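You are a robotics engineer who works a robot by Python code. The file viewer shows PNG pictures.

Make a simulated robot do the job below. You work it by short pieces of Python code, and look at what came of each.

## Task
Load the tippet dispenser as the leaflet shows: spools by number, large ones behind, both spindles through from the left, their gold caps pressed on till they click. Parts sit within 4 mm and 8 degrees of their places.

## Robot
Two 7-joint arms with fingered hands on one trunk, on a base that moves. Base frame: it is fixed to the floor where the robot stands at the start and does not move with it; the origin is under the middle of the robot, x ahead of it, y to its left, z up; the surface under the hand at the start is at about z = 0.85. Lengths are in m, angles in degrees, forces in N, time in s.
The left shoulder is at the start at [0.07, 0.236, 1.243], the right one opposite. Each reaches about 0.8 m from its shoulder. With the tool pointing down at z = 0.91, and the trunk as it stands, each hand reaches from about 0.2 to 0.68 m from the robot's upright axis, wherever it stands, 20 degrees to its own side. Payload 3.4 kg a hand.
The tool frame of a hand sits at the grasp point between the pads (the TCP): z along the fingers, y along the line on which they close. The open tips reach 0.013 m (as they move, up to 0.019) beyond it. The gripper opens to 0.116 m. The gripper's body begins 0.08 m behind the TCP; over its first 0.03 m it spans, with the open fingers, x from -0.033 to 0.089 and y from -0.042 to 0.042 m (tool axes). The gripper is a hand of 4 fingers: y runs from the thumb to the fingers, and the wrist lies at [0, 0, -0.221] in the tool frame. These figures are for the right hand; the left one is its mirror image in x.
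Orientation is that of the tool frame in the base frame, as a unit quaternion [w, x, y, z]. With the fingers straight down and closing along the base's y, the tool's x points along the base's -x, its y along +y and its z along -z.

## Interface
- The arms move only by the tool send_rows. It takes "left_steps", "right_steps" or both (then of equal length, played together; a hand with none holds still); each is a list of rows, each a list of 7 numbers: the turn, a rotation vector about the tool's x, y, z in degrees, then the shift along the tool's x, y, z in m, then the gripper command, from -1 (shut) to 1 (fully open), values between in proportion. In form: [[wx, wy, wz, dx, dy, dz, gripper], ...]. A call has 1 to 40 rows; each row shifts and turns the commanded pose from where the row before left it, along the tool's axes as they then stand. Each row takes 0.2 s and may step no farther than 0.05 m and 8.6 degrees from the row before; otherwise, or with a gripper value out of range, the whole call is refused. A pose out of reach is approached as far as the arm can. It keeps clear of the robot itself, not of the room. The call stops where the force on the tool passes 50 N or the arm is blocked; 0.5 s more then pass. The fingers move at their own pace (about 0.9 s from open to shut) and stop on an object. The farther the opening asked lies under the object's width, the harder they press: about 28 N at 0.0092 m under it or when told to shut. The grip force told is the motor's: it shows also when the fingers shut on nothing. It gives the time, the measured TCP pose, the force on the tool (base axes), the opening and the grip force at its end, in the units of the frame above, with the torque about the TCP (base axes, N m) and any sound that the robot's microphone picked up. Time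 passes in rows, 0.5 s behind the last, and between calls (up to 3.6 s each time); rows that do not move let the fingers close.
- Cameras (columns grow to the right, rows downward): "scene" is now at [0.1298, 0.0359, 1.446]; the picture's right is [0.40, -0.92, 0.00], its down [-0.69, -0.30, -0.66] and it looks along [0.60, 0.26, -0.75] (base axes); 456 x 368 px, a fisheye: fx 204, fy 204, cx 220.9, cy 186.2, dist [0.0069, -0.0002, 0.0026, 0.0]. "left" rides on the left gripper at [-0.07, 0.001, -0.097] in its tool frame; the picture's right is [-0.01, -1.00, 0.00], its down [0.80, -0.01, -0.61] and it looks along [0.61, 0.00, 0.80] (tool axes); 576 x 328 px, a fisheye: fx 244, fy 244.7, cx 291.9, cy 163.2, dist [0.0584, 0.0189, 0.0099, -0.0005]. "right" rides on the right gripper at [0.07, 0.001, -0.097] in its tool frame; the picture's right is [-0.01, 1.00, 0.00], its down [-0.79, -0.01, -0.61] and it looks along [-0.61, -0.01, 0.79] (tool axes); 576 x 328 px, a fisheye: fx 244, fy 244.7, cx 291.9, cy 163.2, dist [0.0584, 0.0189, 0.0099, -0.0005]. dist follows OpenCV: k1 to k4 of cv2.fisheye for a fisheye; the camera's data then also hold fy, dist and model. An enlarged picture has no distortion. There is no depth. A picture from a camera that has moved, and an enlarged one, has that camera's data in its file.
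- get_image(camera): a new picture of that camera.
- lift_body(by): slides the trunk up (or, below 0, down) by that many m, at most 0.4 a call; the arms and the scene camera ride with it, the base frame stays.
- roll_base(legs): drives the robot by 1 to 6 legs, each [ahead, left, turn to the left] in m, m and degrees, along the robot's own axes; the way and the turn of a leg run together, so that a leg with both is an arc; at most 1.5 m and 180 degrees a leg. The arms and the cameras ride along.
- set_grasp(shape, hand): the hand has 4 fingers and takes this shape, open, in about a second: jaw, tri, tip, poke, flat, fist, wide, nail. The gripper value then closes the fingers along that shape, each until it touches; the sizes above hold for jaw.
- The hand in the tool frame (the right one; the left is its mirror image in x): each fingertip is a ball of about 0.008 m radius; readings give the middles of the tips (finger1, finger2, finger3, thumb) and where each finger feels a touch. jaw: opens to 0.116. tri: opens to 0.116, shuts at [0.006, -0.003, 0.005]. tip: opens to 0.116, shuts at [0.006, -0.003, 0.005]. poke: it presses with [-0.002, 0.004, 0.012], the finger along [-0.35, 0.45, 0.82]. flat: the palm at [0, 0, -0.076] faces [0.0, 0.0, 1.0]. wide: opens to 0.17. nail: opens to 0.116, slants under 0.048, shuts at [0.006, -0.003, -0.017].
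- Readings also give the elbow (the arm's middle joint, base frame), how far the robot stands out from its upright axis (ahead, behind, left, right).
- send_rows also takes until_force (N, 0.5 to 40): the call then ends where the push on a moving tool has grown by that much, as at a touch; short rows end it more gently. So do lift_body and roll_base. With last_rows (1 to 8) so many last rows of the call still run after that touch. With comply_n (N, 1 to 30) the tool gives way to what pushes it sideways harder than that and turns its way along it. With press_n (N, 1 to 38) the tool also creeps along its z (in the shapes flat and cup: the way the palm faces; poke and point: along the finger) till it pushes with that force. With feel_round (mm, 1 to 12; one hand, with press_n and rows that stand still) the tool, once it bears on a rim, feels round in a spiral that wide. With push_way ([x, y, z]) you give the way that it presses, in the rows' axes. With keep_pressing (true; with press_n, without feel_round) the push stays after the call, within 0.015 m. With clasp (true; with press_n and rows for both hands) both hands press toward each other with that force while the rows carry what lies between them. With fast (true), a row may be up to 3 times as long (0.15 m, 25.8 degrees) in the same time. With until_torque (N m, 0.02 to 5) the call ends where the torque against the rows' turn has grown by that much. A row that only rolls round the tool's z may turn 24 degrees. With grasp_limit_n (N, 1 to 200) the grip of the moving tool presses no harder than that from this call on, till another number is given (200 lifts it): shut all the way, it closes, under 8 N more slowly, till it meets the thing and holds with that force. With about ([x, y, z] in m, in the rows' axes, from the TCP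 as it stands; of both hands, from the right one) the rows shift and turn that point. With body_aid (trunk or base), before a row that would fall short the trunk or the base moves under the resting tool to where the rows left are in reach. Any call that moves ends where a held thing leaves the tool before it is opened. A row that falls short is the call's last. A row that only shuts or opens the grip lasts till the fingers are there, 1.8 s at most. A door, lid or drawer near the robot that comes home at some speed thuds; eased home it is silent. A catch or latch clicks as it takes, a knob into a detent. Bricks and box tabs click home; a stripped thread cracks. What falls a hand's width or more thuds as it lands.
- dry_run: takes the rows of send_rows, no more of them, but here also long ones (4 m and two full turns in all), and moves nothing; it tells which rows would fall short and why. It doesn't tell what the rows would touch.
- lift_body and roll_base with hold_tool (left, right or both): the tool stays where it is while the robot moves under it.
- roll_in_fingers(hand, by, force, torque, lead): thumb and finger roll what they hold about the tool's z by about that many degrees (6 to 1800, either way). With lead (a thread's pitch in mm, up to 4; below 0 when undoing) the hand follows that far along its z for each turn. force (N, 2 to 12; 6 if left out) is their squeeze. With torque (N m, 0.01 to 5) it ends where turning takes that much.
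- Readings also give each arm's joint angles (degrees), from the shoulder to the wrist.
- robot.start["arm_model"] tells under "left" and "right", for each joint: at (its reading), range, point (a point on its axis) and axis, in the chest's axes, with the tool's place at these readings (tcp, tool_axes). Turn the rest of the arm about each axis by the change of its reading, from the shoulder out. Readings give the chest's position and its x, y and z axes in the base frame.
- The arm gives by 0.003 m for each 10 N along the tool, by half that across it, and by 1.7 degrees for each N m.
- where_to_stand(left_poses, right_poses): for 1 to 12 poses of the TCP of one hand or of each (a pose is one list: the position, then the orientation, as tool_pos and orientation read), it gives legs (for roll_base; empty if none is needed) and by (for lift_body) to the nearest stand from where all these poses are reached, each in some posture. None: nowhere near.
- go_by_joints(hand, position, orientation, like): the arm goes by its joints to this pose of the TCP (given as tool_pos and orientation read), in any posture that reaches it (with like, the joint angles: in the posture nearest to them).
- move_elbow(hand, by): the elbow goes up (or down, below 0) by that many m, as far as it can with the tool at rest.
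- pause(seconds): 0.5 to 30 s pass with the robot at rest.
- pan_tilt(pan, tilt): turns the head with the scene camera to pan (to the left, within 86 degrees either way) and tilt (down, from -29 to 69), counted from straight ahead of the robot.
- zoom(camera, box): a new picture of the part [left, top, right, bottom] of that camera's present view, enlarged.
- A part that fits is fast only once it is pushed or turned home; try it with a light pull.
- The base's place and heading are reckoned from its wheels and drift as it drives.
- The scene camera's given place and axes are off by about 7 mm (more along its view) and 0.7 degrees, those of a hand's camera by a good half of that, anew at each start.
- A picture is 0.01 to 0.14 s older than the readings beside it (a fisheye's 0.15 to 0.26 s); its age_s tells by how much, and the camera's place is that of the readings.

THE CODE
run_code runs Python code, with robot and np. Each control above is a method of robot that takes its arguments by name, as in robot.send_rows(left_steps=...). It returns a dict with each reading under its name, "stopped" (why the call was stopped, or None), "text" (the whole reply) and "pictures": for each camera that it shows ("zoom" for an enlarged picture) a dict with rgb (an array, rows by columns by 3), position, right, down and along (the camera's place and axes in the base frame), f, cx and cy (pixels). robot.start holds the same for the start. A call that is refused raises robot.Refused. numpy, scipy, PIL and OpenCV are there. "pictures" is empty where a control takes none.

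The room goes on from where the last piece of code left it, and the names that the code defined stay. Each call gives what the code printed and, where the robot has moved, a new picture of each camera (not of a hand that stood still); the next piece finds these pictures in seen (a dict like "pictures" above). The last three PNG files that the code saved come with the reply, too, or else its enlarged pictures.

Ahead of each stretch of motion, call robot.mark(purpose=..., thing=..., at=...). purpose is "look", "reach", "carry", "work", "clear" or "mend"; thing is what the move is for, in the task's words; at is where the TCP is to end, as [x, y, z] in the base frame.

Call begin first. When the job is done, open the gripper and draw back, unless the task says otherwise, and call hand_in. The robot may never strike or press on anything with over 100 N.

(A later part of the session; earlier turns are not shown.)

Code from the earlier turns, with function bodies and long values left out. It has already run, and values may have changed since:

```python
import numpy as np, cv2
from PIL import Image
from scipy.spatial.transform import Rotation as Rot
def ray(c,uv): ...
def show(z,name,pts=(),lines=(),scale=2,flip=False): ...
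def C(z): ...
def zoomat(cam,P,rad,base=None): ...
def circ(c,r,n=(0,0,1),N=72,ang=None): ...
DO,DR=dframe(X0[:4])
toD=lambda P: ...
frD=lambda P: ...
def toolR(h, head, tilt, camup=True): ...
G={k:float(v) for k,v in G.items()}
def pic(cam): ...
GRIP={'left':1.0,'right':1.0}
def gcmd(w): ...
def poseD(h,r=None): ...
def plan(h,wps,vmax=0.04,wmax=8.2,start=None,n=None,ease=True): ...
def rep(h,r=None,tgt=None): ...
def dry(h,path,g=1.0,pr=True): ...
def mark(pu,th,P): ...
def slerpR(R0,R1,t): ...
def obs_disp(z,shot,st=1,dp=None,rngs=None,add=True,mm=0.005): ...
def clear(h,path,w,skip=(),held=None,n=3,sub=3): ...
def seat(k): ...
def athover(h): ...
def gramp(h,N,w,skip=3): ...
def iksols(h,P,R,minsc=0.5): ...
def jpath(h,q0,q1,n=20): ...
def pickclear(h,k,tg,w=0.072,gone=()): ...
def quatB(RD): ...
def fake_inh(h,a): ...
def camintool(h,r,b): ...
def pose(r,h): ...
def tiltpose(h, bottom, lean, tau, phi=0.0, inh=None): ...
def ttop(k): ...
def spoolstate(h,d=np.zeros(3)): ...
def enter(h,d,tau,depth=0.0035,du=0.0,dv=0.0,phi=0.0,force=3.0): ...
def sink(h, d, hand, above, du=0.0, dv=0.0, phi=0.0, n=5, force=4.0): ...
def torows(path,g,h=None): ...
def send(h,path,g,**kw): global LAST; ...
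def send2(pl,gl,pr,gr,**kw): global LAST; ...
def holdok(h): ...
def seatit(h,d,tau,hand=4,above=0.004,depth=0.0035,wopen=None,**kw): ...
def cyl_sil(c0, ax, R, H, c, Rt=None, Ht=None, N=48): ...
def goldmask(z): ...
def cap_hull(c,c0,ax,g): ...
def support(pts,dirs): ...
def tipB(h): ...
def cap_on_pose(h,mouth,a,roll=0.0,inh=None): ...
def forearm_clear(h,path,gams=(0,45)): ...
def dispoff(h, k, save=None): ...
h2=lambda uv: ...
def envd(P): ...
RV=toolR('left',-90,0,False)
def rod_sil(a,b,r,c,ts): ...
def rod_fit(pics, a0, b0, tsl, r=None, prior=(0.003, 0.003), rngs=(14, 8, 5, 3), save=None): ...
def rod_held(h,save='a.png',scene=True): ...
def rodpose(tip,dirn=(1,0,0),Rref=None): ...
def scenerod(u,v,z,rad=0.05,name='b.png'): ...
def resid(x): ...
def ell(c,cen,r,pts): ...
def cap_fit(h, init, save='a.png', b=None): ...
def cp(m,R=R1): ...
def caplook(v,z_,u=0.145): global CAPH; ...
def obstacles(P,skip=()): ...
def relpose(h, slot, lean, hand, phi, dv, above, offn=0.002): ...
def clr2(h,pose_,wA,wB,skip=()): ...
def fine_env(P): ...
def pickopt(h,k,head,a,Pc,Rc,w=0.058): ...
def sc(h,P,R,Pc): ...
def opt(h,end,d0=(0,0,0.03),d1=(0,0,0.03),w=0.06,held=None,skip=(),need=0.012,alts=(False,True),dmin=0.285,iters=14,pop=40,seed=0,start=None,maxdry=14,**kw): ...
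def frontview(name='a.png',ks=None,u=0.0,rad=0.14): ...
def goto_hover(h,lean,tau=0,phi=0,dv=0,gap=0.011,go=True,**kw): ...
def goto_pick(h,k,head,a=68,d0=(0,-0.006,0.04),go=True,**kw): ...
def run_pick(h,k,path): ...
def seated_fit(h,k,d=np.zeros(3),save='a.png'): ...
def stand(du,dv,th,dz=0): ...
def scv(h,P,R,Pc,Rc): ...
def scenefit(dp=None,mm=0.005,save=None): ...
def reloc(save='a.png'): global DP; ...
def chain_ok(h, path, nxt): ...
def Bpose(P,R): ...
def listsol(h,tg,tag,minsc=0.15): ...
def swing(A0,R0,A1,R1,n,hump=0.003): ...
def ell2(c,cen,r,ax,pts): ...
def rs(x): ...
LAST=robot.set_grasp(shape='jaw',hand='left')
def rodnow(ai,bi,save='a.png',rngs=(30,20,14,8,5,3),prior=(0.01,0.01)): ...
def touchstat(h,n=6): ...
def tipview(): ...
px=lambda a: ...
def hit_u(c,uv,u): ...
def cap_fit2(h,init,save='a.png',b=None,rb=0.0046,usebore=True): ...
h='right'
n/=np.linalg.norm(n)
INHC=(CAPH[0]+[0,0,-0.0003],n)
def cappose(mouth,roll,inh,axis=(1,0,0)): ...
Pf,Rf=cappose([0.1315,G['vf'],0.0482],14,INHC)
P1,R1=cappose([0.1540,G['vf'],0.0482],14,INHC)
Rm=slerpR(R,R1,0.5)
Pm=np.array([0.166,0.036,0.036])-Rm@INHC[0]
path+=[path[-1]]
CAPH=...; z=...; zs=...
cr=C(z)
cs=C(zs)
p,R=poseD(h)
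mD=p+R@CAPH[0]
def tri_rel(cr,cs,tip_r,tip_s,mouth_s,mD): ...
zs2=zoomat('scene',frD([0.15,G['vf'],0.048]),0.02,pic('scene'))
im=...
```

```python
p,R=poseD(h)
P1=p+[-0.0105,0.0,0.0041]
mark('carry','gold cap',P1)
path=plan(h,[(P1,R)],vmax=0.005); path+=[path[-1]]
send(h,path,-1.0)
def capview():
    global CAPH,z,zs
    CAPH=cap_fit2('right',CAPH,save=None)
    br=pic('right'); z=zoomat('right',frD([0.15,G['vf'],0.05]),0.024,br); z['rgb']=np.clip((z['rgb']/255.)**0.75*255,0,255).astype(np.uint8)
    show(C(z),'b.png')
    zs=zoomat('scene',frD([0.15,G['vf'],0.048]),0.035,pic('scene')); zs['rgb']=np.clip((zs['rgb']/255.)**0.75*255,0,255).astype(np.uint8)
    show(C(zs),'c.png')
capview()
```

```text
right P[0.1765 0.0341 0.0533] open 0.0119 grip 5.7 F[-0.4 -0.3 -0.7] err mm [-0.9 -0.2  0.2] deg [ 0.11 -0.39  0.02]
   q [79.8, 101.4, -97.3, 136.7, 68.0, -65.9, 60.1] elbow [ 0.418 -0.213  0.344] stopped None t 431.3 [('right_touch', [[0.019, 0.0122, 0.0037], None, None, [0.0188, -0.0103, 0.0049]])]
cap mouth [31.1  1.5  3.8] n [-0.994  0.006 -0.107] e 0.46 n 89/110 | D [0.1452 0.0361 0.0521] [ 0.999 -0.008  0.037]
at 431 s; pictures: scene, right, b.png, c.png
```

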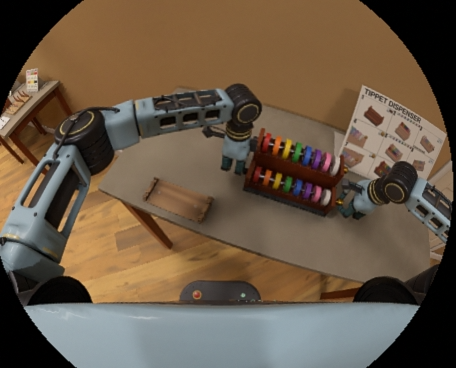

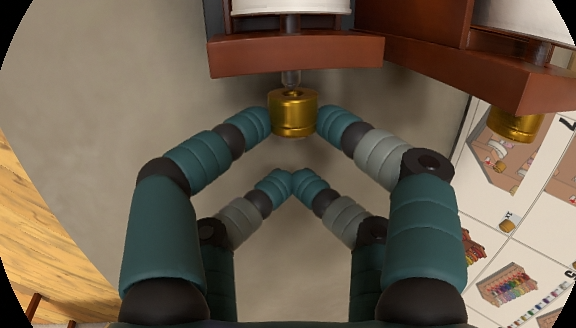

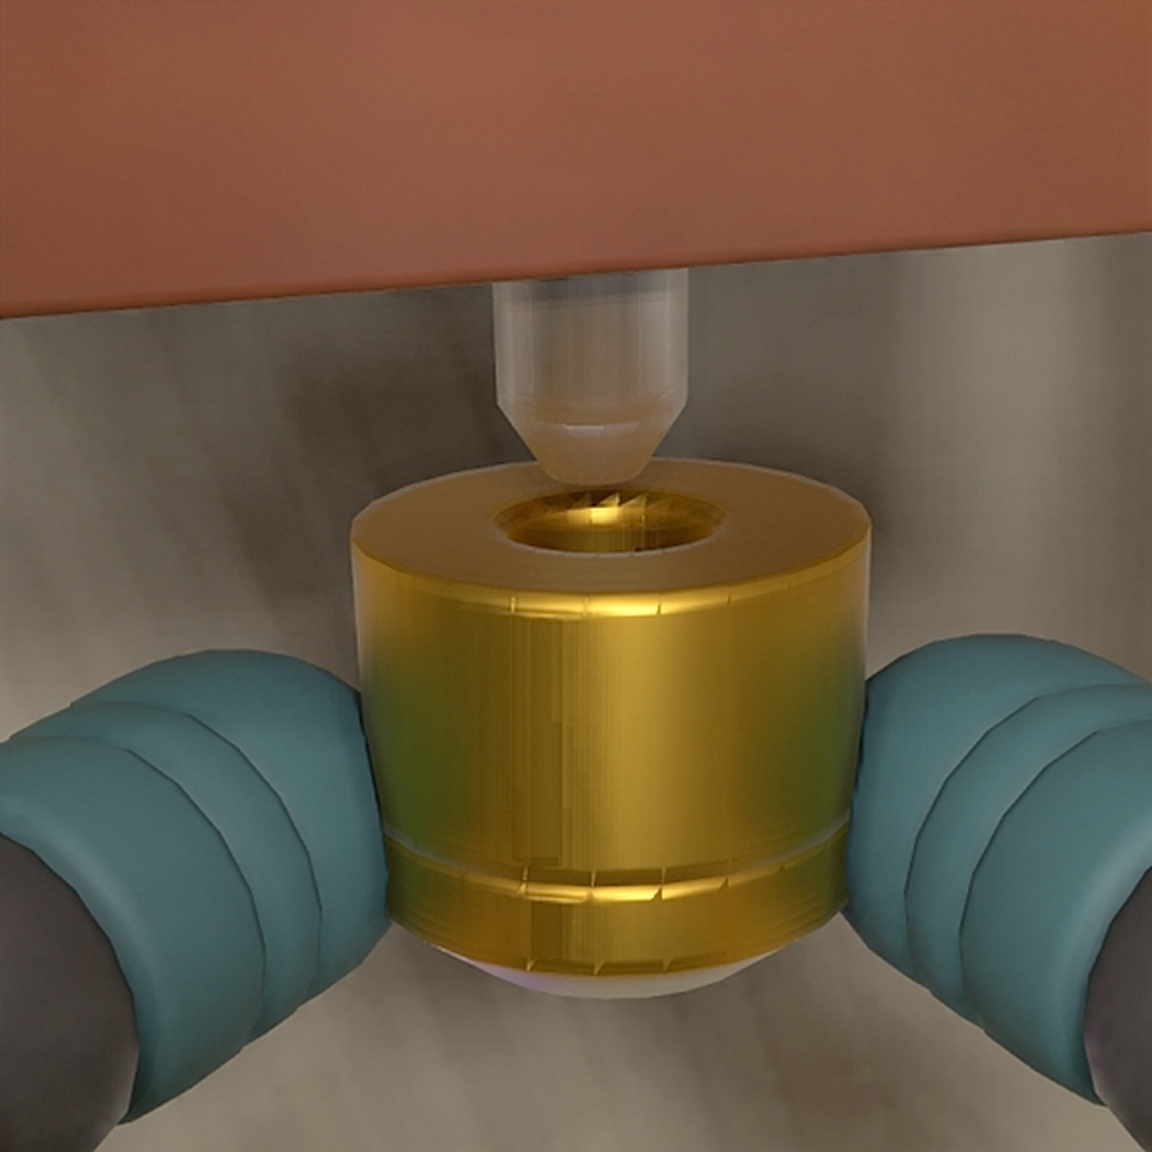

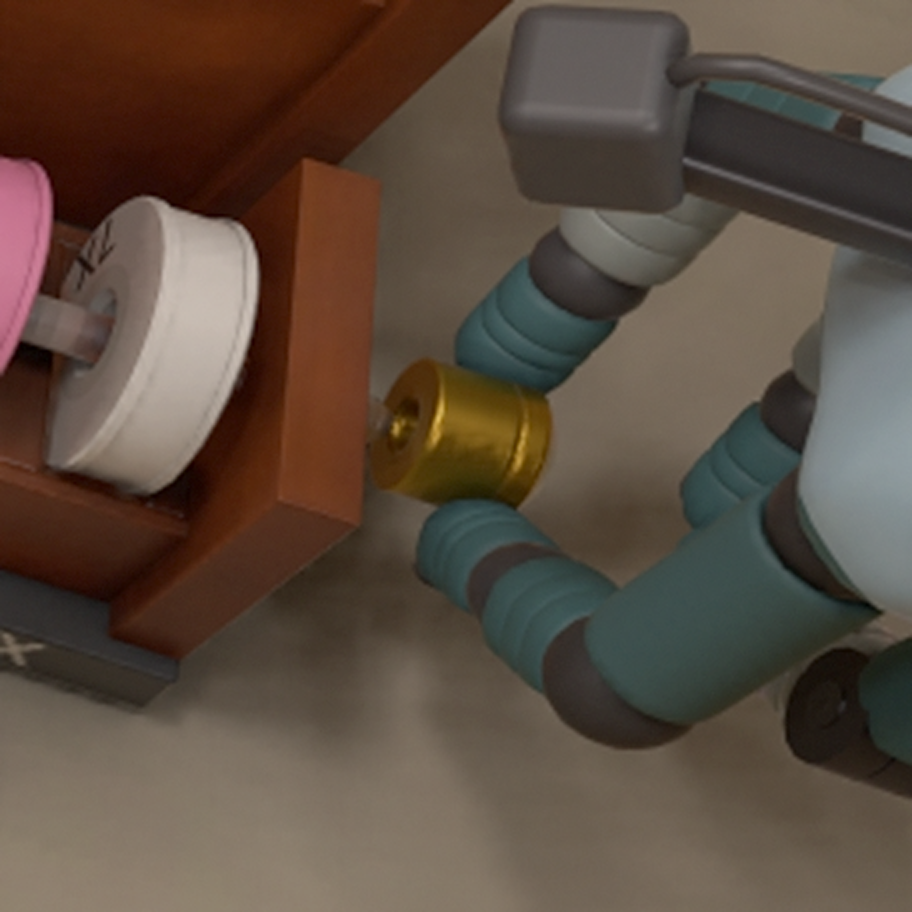

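```python
p,R=poseD(h)
P1=p+[-0.002,-0.0005,0.0]; P2=p+[-0.0085,-0.0006,0.0]
mark('work','gold cap',p+[-0.0135,-0.0006,0])
path=[(p,R),(P1,R),((P1+P2)/2,R),(P2,R),(P2,R)]
send(h,path,-1.0,until_force=3); rep('left'); print(LAST['text'][:300])
capview()
```

```text
right P[0.1683 0.0334 0.0537] open 0.0119 grip 6.0 F[ 1.3 -0.3 -0.7] err mm [ 0.2 -0.   0.4] deg [ 0.03 -0.12 -0.07]
   q [79.7, 99.8, -97.0, 137.1, 67.5, -66.7, 62.2] elbow [ 0.42  -0.202  0.344] stopped None t 432.8 [('right_touch', [[0.0191, 0.0113, 0.0054], None, None, [0.0174, -0.01, 0.0057]])]
left P[-0.1729  0.0362  0.0513] open 0.0000 grip 13.9 F[-3.6 -0.3 -0.4]
   q [83.8, 5.8, -94.3, 75.0, 85.0, -83.5, -130.7] elbow [-0.383 -0.188  0.313] stopped None t 432.8 [('right_touch', [[0.0191, 0.0113, 0.0054], None, None, [0.0174, -0.01, 0.0057]])]
clock: 432.8
left_tool_pos: [0.4731, 0.5276, 0.9038]
left_orientation: [-0.002, 0.774, -0.633, 0.001]
left_force: [-1.0, 3.5, -0.4]
left_torque: [0.0, 0.0, 0.02]
left_opening: 0.0
left_grip_force: 13.9
left_shape: jaw
left_fingertips: [[-0.0188, 0.0055, 0.005], [0.0187, 0.0046, 0.0038], [0.0189, -0.
cap mouth [25.2  2.8 11.4] n [-0.938  0.046 -0.345] e 0.96 n 63/110 | D [0.1423 0.0387 0.0451] [ 0.959 -0.029  0.282]
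at 433 s; pictures: scene, right, b.png, c.png
```

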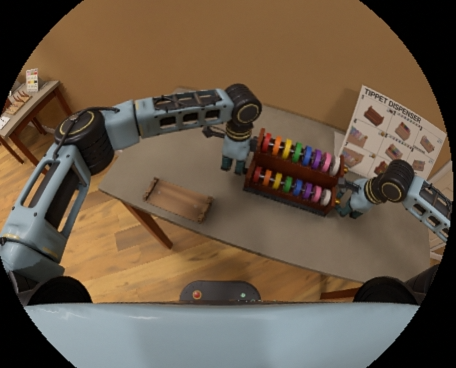

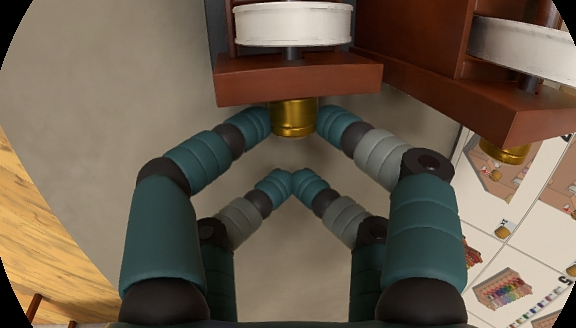

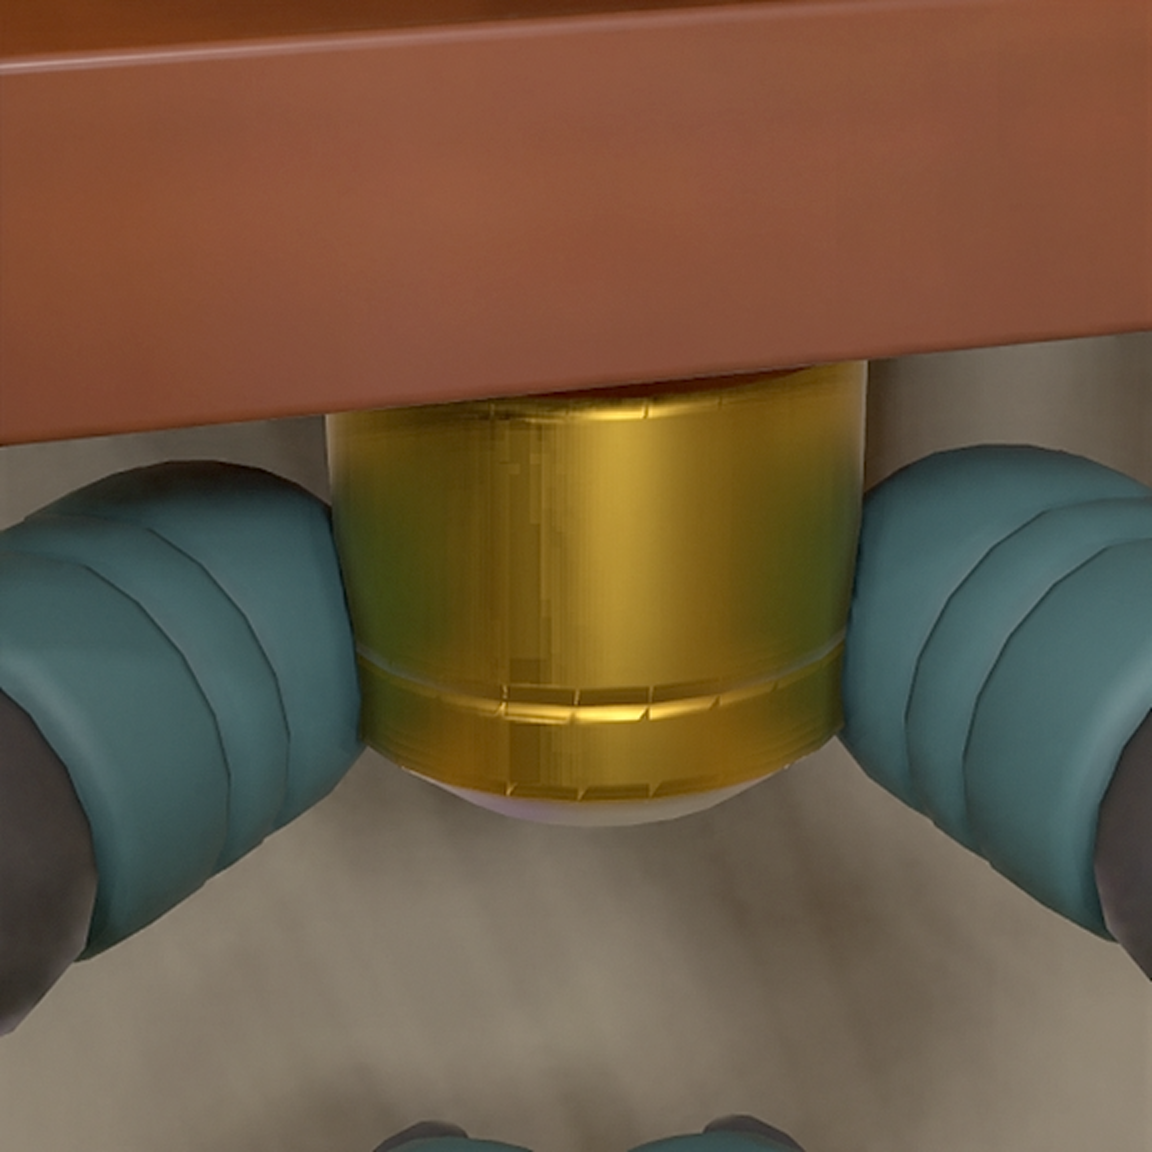

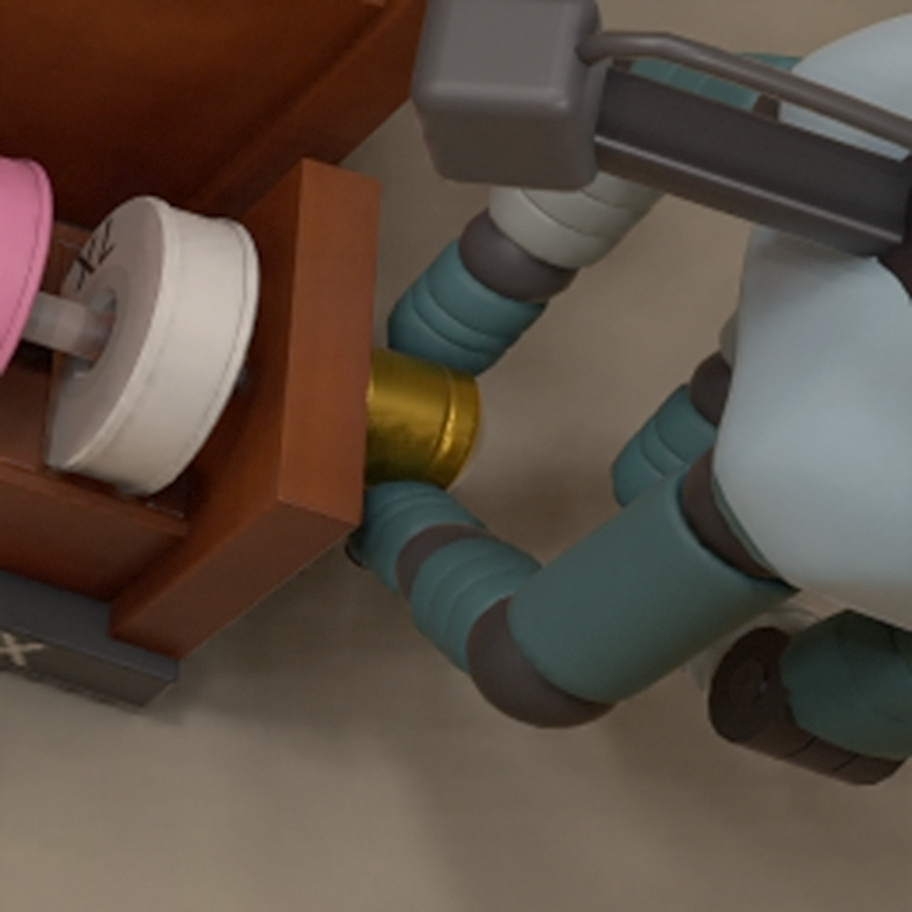

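```python
p,R=poseD(h)
mark('work','gold cap',p+[-0.005,0,0])
path=[(p,R),(p,R)]+[(p+[-0.001*i,0,-0.00005*i],R) for i in range(1,8)]
send(h,path,-1.0,until_force=6,grasp_limit_n=18); rep('left')
print([l for l in LAST['text'].split('\n') if 'sound' in l or 'heard' in l or 'snap' in l or 'click' in l])
br=pic('right'); z=zoomat('right',frD([0.145,G['vf'],0.05]),0.03,br); z['rgb']=np.clip((z['rgb']/255.)**0.75*255,0,255).astype(np.uint8); show(C(z),'b.png')
zs=zoomat('scene',frD([0.15,G['vf'],0.048]),0.035,pic('scene')); zs['rgb']=np.clip((zs['rgb']/255.)**0.75*255,0,255).astype(np.uint8); show(C(zs),'c.png')
```

```text
right P[0.1642 0.034  0.0533] open 0.0116 grip 17.9 F[ 2.   0.9 -1. ] err mm [ 2.9  0.6 -0.1] deg [ 0.01 -0.06  0.01]
   q [79.5, 99.1, -96.9, 137.2, 67.0, -66.9, 63.1] elbow [ 0.42  -0.199  0.342] stopped stopped in row 8 (right hand): the force on the tool changed by as much as was asked; the commanded pose now lies on the row's line, as far along as the tool got t 434.9 [('right_touch', [[0.0171, 0.0109, 0.0057], None, None, [0.0175, -0.0104, 0.0045]]), ('heard', 'snap')]
left P[-0.1735  0.0376  0.0513] open 0.0000 grip 13.4 F[-1.8 -0.3 -0.3]
   q [83.8, 5.9, -94.3, 74.9, 85.1, -83.4, -130.8] elbow [-0.383 -0.188  0.313] stopped stopped in row 8 (right hand): the force on the tool changed by as much as was asked; the commanded pose now lies on the row's line, as far along as the tool got t 434.9 [('right_touch', [[0.0171, 0.0109, 0.0057], None, None, [0.0175, -0.0104, 0.0045]]), ('heard', 'snap')]
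['heard: snap']
at 435 s; pictures: scene, b.png, c.png
```

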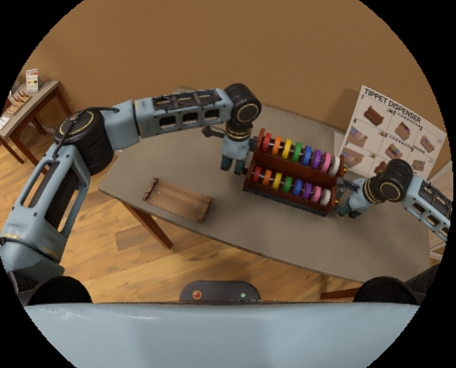

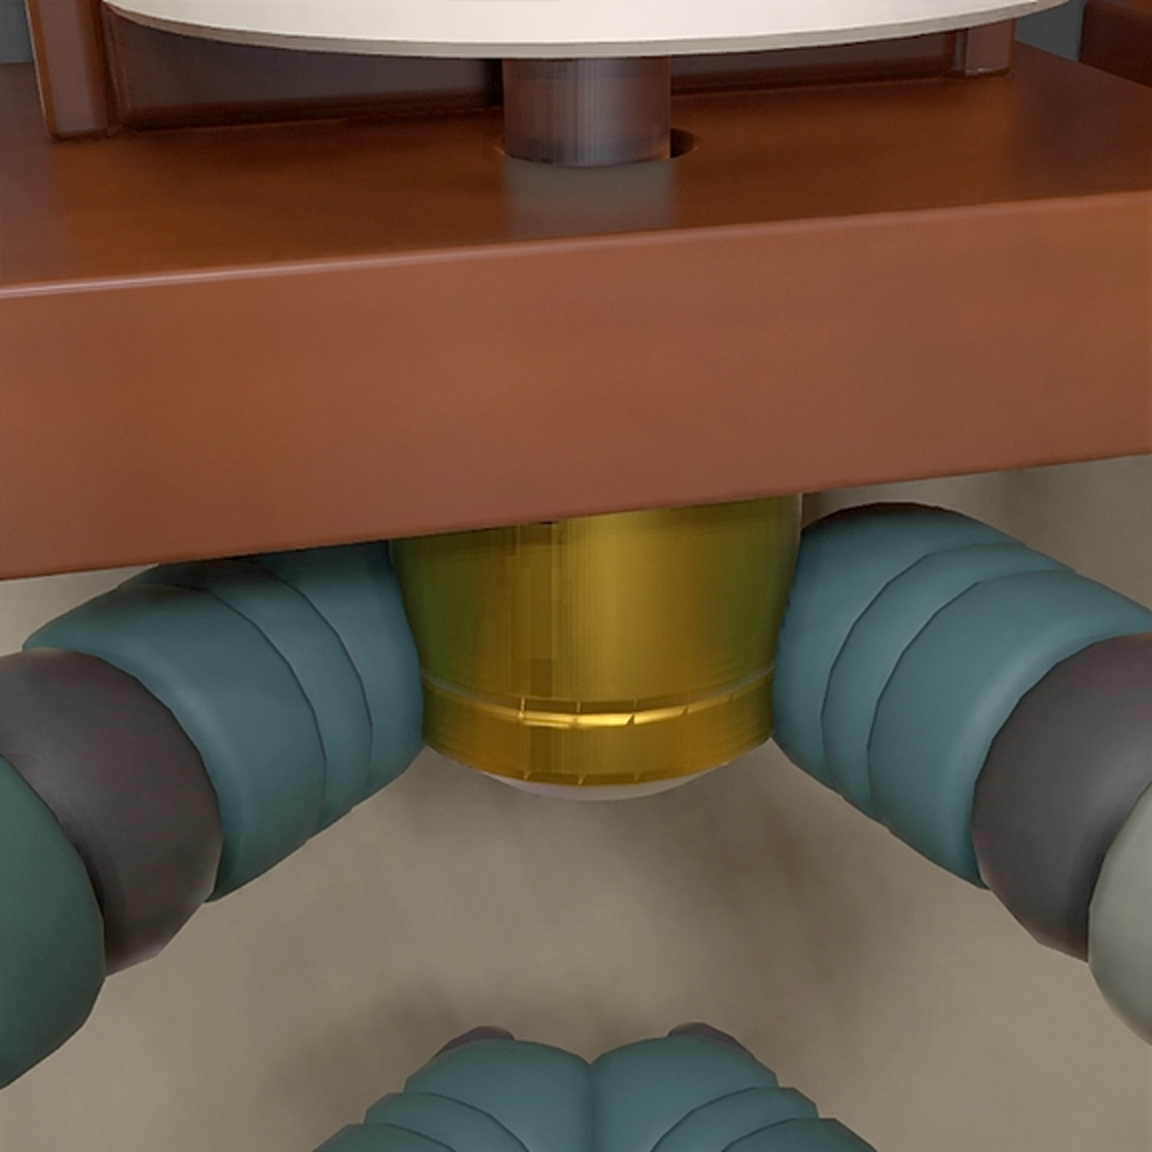

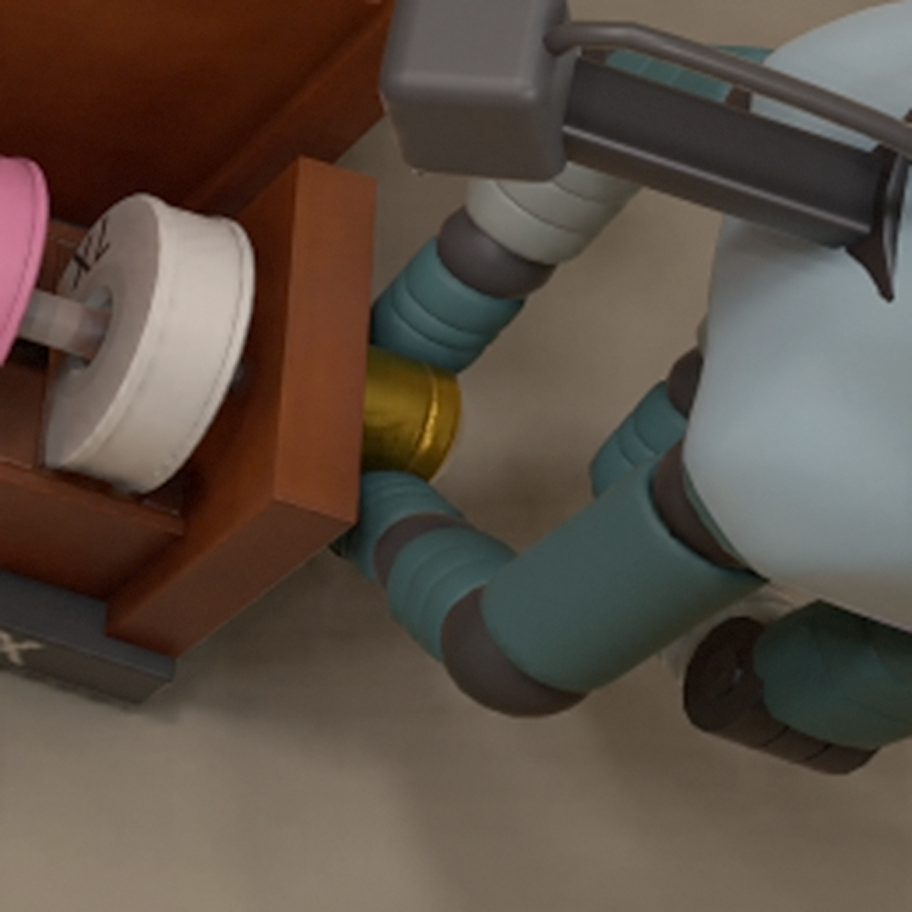

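```python
p,R=poseD(h)
mark('work','gold cap',p+[0.003,0,0])
path=[(p,R)]+[(p+[0.0008*i,0,0],R) for i in range(1,8)]
send(h,path,-1.0,until_force=4.5); rep('left')
print([l for l in LAST['text'].split('\n') if 'heard' in l])
zs=zoomat('scene',frD([0.15,G['vf'],0.048]),0.035,pic('scene')); zs['rgb']=np.clip((zs['rgb']/255.)**0.75*255,0,255).astype(np.uint8); show(C(zs),'c.png')
```

```text
right P[0.1651 0.0318 0.0529] open 0.0116 grip 18.0 F[-1.2  0.2 -2.4] err mm [-4.7 -2.1 -0.4] deg [-0.05  0.06 -0.01]
   q [79.3, 99.4, -96.7, 137.1, 67.2, -66.7, 62.7] elbow [ 0.419 -0.199  0.341] stopped stopped in row 5 (right hand): the force on the tool changed by as much as was asked; the commanded pose now lies on the row's line, as far along as the tool got t 436.4 [('right_touch', [[0.0183, 0.0104, 0.0046], None, None, [0.0191, -0.0105, 0.0049]])]
left P[-0.1736  0.0371  0.0513] open 0.0000 grip 13.4 F[-1.7 -0.1 -0.1]
   q [83.8, 5.9, -94.3, 75.1, 85.0, -83.5, -130.7] elbow [-0.383 -0.188  0.313] stopped stopped in row 5 (right hand): the force on the tool changed by as much as was asked; the commanded pose now lies on the row's line, as far along as the tool got t 436.4 [('right_touch', [[0.0183, 0.0104, 0.0046], None, None, [0.0191, -0.0105, 0.0049]])]
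[]
at 436 s; pictures: scene, c.png
```

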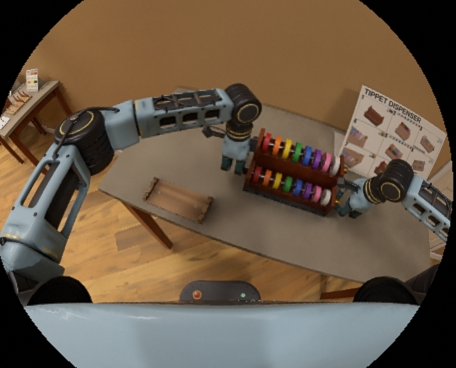

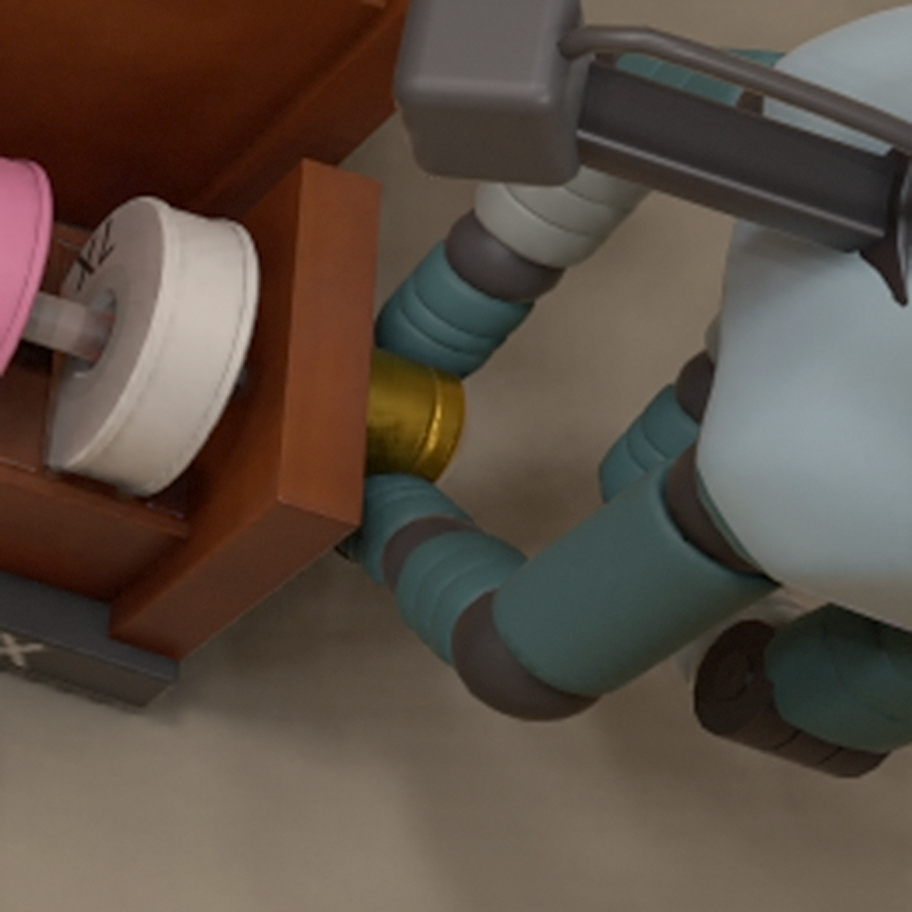

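```python
pr,Rr_=poseD('right'); pl,Rl=poseD('left')
RE=toolR('right',90,3,True)
pathR=[(pr,Rr_),(pr,Rr_)]+plan('right',[(pr+[0.018,0,0.004],Rr_),(np.array([0.212,0.04,0.088]),RE)],vmax=0.02,wmax=5)[1:]
pathL=[(pl,Rl)]+plan('left',[(pl+[-0.02,0,0.004],Rl),(np.array([-0.235,0.036,0.10]),RV)],vmax=0.02,n=len(pathR)-1)[1:]
print(len(pathR),len(pathL),clear('right',pathR,0.036),clear('left',pathL[1:],0.01))
gR=np.r_[[gcmd(0.036)]*3,np.linspace(gcmd(0.04),gcmd(0.06),len(pathR)-4)]
gL=np.r_[[GRIP['left']]*2,np.linspace(gcmd(0.012),gcmd(0.06),len(pathL)-3)]
mark('clear','gold cap and spindle knob',pathR[-1][0])
if dry('right',pathR,gR) and dry('left',pathL,gL):
    send2(pathL,gL,pathR,gR)
    br=pic('right'); bl=pic('left')
    Image.fromarray(br['rgb']).resize((1152,656),Image.BICUBIC).save('b.png'); Image.fromarray(bl['rgb']).resize((1152,656),Image.BICUBIC).save('c.png')
    z=zoomat('scene',frD([0,0.07,0.06]),0.19,pic('scene')); z['rgb']=np.clip((z['rgb']/255.)**0.75*255,0,255).astype(np.uint8); show(C(z),'a.png')
```

```text
7 7 [(6.4, 'disp', 'row 1', 'pt 20'), (26.5, 'S7', 'row 1', 'pt 30'), (30.3, 'ends', 'row 1', 'pt 36')] [(26.8, 'disp', 'row 1', 'pt 27'), (27.2, 'ends', 'row 1', 'pt 26'), (42.4, 'table', 'row 1', 'pt 30')]
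dry right 6 rows: every row is in reach
dry left 6 rows: every row is in reach
left P[-0.2352  0.0348  0.0997] open 0.0596 grip 0.0 F[-0.2 -0.9 -0.4] err mm [-0.2 -1.2 -0.3] deg [ 0.11  0.04 -0.08]
   q [87.6, 16.1, -90.4, 80.9, 87.7, -88.3, -135.5] elbow [-0.426 -0.206  0.332] stopped None t 438.2 []
right P[0.2128 0.04   0.089 ] open 0.0595 grip 0.0 F[0.5 0.4 0.1] err mm [0.8 0.  1. ] deg [-0.05  0.29  0.11]
   q [82.3, 99.2, -88.8, 123.6, 89.7, -81.5, 44.6] elbow [ 0.419 -0.199  0.347] stopped None t 438.2 []
at 438 s; pictures: scene, right, left, b.png, c.png, a.png
```

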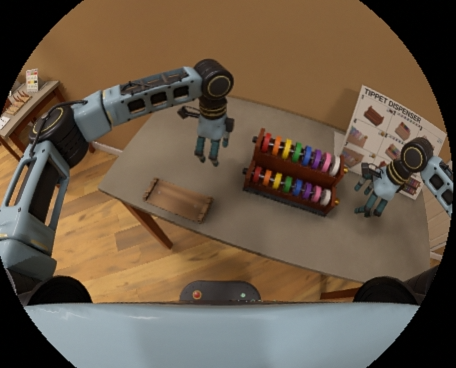

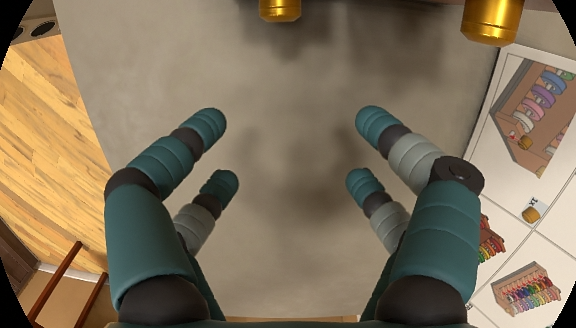

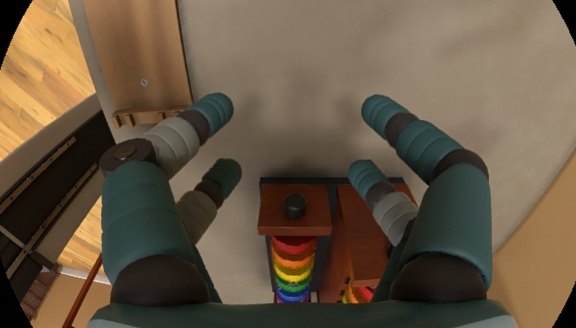

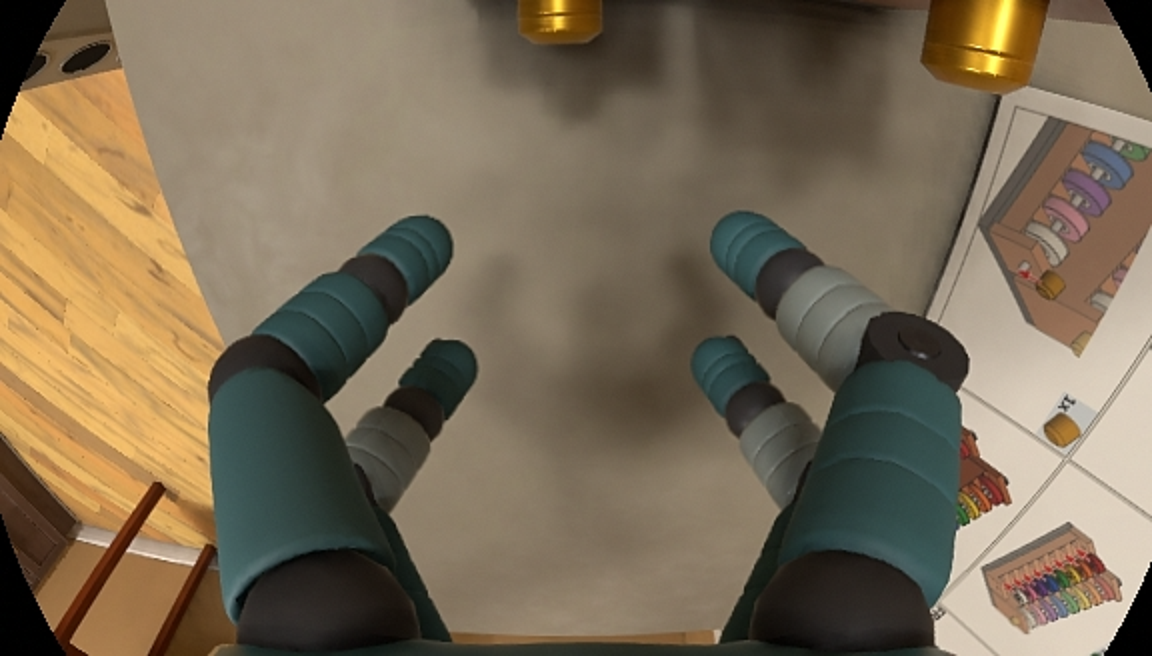

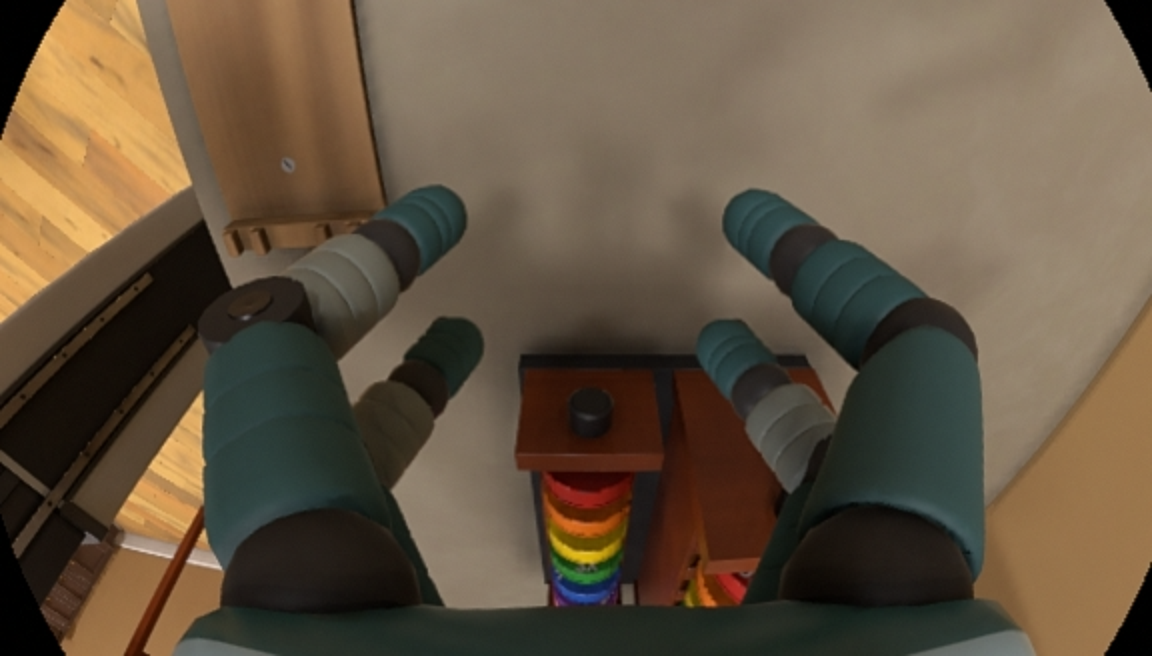

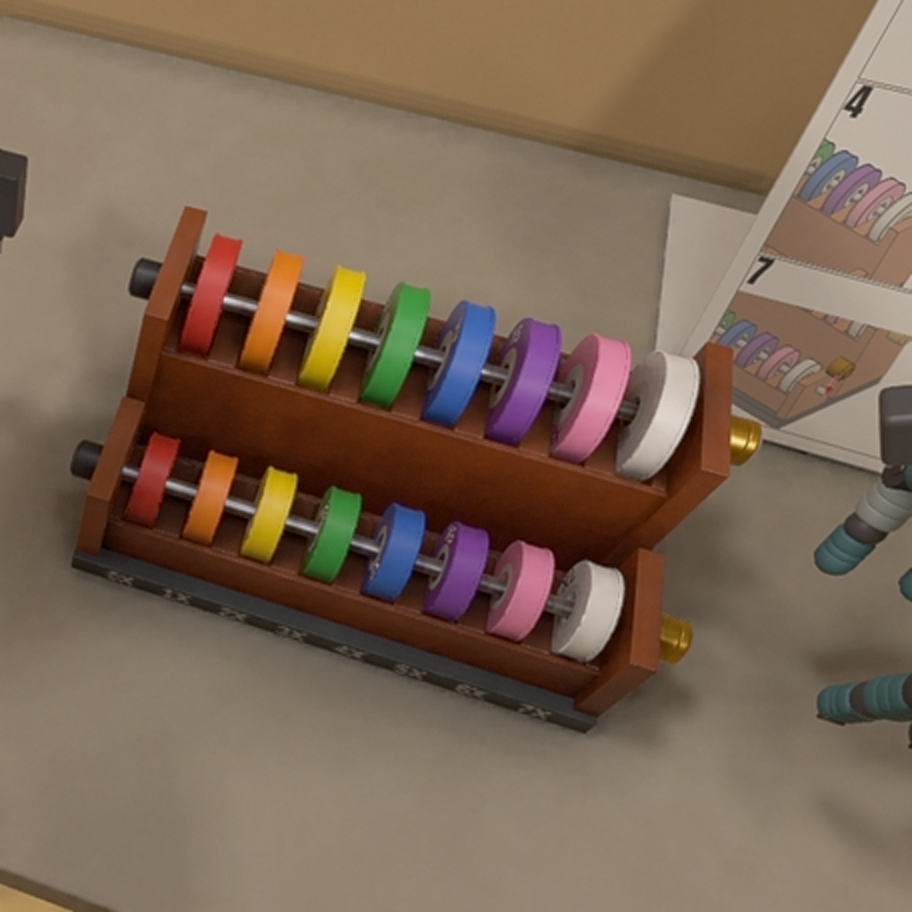

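```python
bs=pic('scene')
def gam(z): z['rgb']=np.clip((z['rgb']/255.)**0.75*255,0,255).astype(np.uint8); return z
zw=zoomat('scene',frD([0,0.07,0.06]),0.17,bs); x,e,n,im=obs_disp(zw,'x',add=False); print('disp shift mm',(x[:3]*1000).round(1),np.degrees(x[3:]*10).round(2),e,n)
cen=np.array([0,0.08,0.06]); mv=lambda P:Rot.from_rotvec(x[3:]*10).apply(np.array(P)-cen)+cen+x[:3]
ax=[1,0,0]
zR=gam(zoomat('scene',frD([0.10,0.075,0.075]),0.085,bs)); zL=gam(zoomat('scene',frD([-0.085,0.075,0.075]),0.085,bs))
pts=[]
for v,zz in ((G['vf'],0.0488),(G['vr'],G['zr']-0.0006)):
    pts+=[frD(mv(q)) for q in circ([G['L']+0.0161,v,zz],0.0109,ax,14)[0]]
    pts+=[frD(mv(q)) for q in circ([-G['L'],v,zz],0.0105,ax,14)[0]]
for k in ['S%d'%i for i in range(8)]+['L%d'%i for i in range(8)]:
    s=np.array(seat(k)); r=G['RS'] if k[0]=='S' else G['RL']
    pts+=[frD(mv(q)) for q in circ(s-[0.0068,0,0],r,ax,16)[0] if q[2]>s[2]-0.005]
show(C(zR),'a.png',pts); show(C(zL),'b.png',pts)
br=pic('right'); zc=gam(zoomat('right',frD([0.15,0.078,0.075]),0.075,br))
pts=[]
for v,zz in ((G['vf'],0.0488),(G['vr'],G['zr']-0.0006)):
    for hh in (0,0.0122,0.0161): pts+=[frD(q) for q in circ([G['L']+hh,v,zz],0.0109,ax,14)[0] if q[2]>zz-0.002]
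show(C(zc),'c.png',pts)
```

```text
disp shift mm [ 0.1  0.3 -0.1] [0.25 0.03 0.  ] 0.24244992241836344 117
at 438 s; pictures: a.png, b.png, c.png
```

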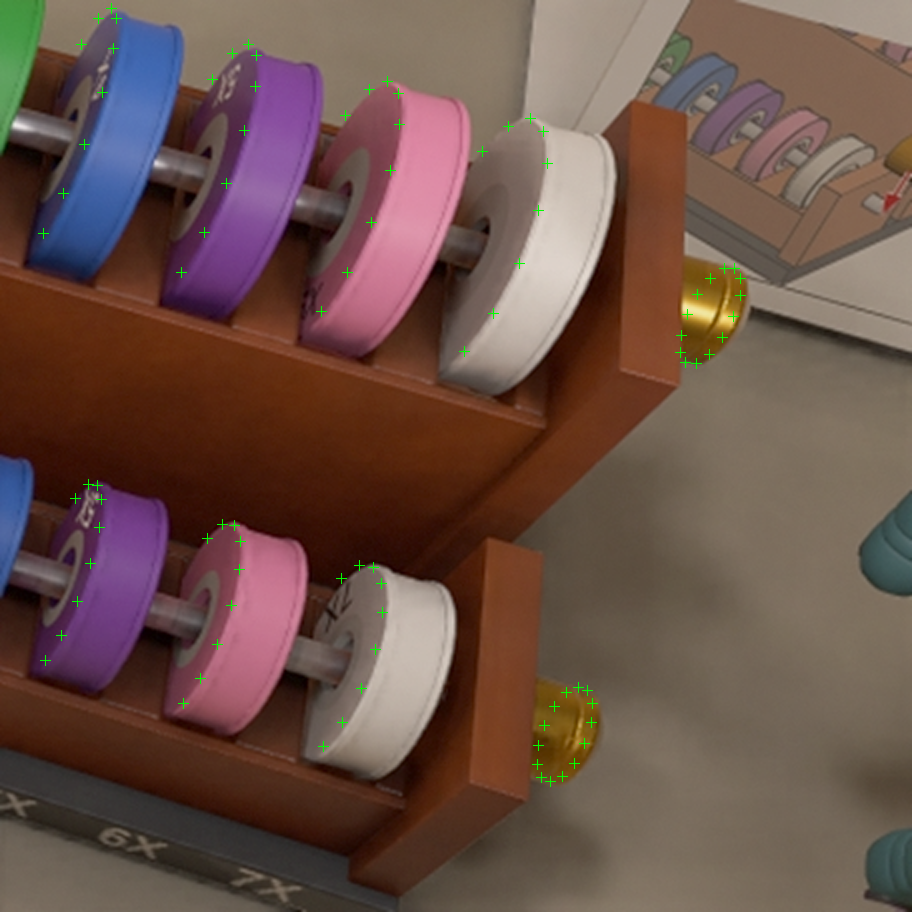

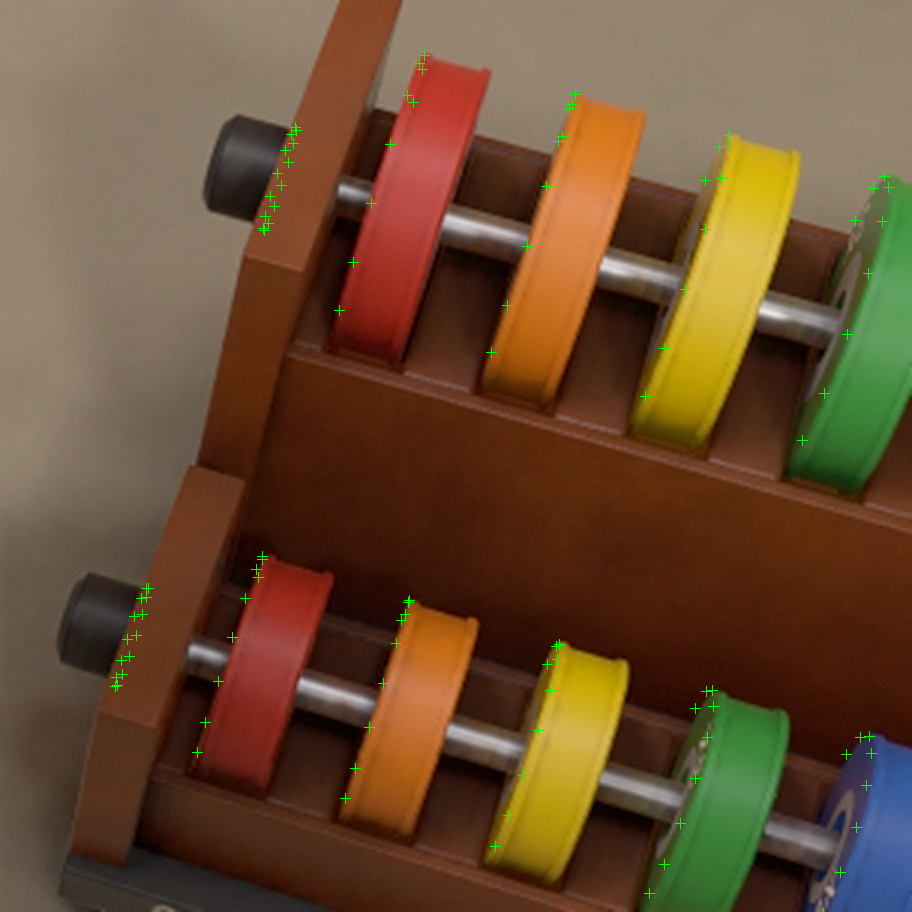

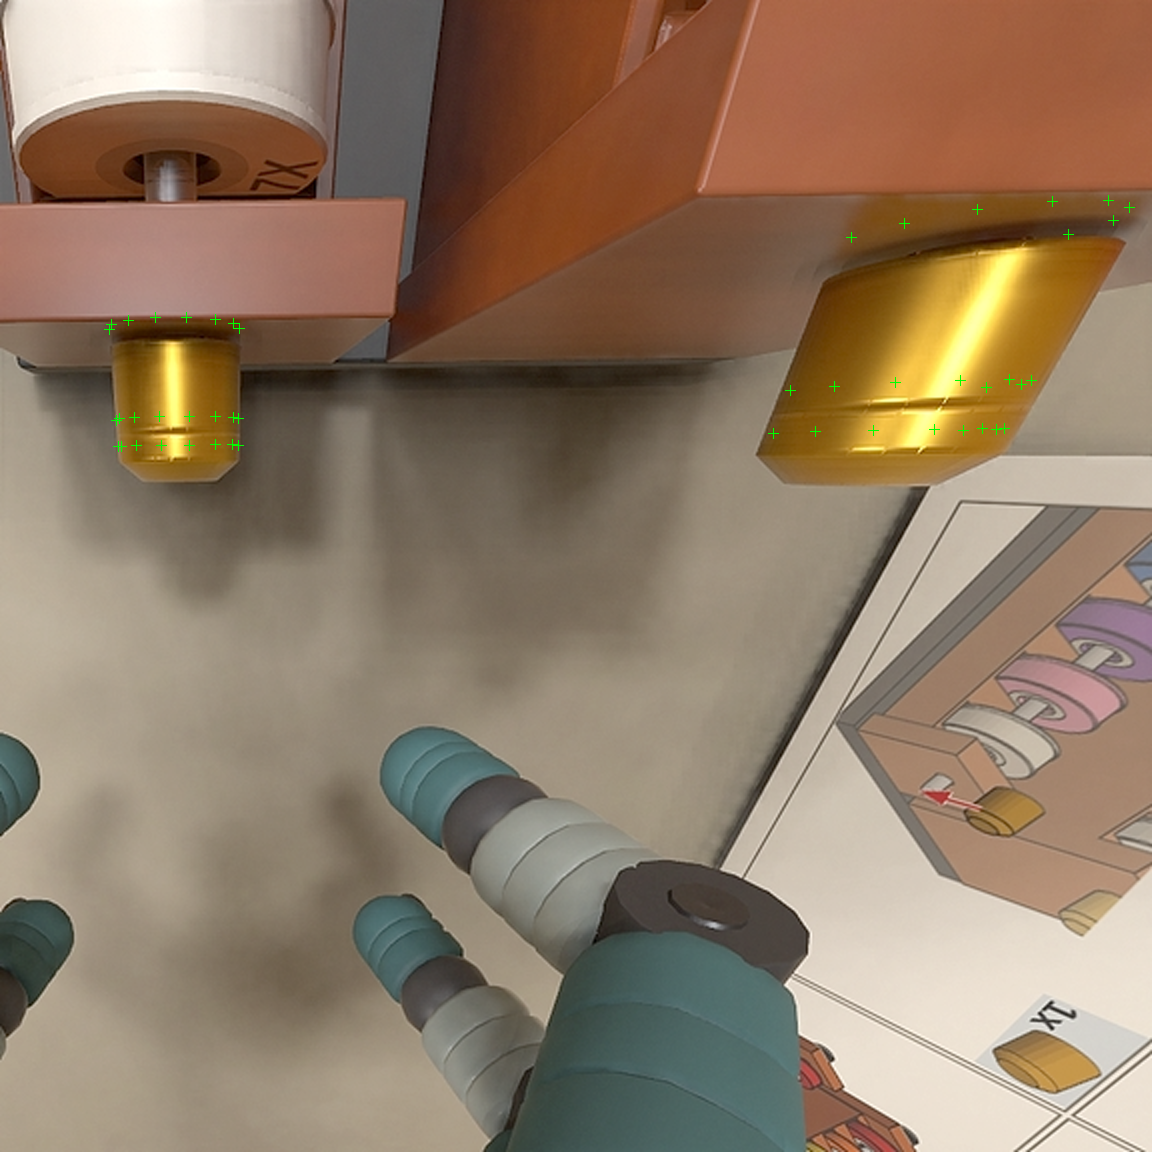

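```python
pathR=plan('right',[(np.array([0.275,0.02,0.15]),RE)],vmax=0.03)
pathL=plan('left',[(np.array([-0.295,0.015,0.16]),RV)],vmax=0.03,n=len(pathR)-1)
gR=np.linspace(gcmd(0.075),1,len(pathR)-1); gL=np.linspace(gcmd(0.075),1,len(pathL)-1)
print(clear('right',pathR,0.116),clear('left',pathL,0.116))
mark('clear','tippet dispenser',pathR[-1][0])
if dry('right',pathR,gR) and dry('left',pathL,gL):
    send2(pathL,gL,pathR,gR)
    z=gam(zoomat('scene',frD([0.05,0.09,0.06]),0.28,pic('scene'))); show(C(z),'a.png')
```

```text
[(36.1, 'ends', 'row 1', 'pt 31'), (57.0, 'disp', 'row 1', 'pt 33'), (76.8, 'L7', 'row 1', 'pt 34')] [(67.7, 'ends', 'row 1', 'pt 21'), (70.6, 'rest', 'row 1', 'pt 30'), (78.3, 'disp', 'row 1', 'pt 23')]
dry right 5 rows: every row is in reach
dry left 5 rows: every row is in reach
left P[-0.2933  0.0177  0.1602] open 0.1160 grip 0.0 F[ 0.2 -0.   0. ] err mm [1.7 2.7 0.2] deg [ 0.16  0.09 -0.03]
   q [92.6, 26.8, -86.9, 87.6, 92.0, -94.1, -139.4] elbow [-0.468 -0.237  0.359] stopped None t 439.8 []
right P[0.2764 0.0194 0.15  ] open 0.1159 grip 0.1 F[ 0.3 -0.2  0.2] err mm [ 1.4 -0.6 -0. ] deg [0.21 0.   0.21]
   q [88.7, 110.9, -83.9, 123.9, 95.4, -91.8, 33.5] elbow [ 0.431 -0.253  0.354] stopped None t 439.8 []
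at 440 s; pictures: scene, right, left, a.png
```

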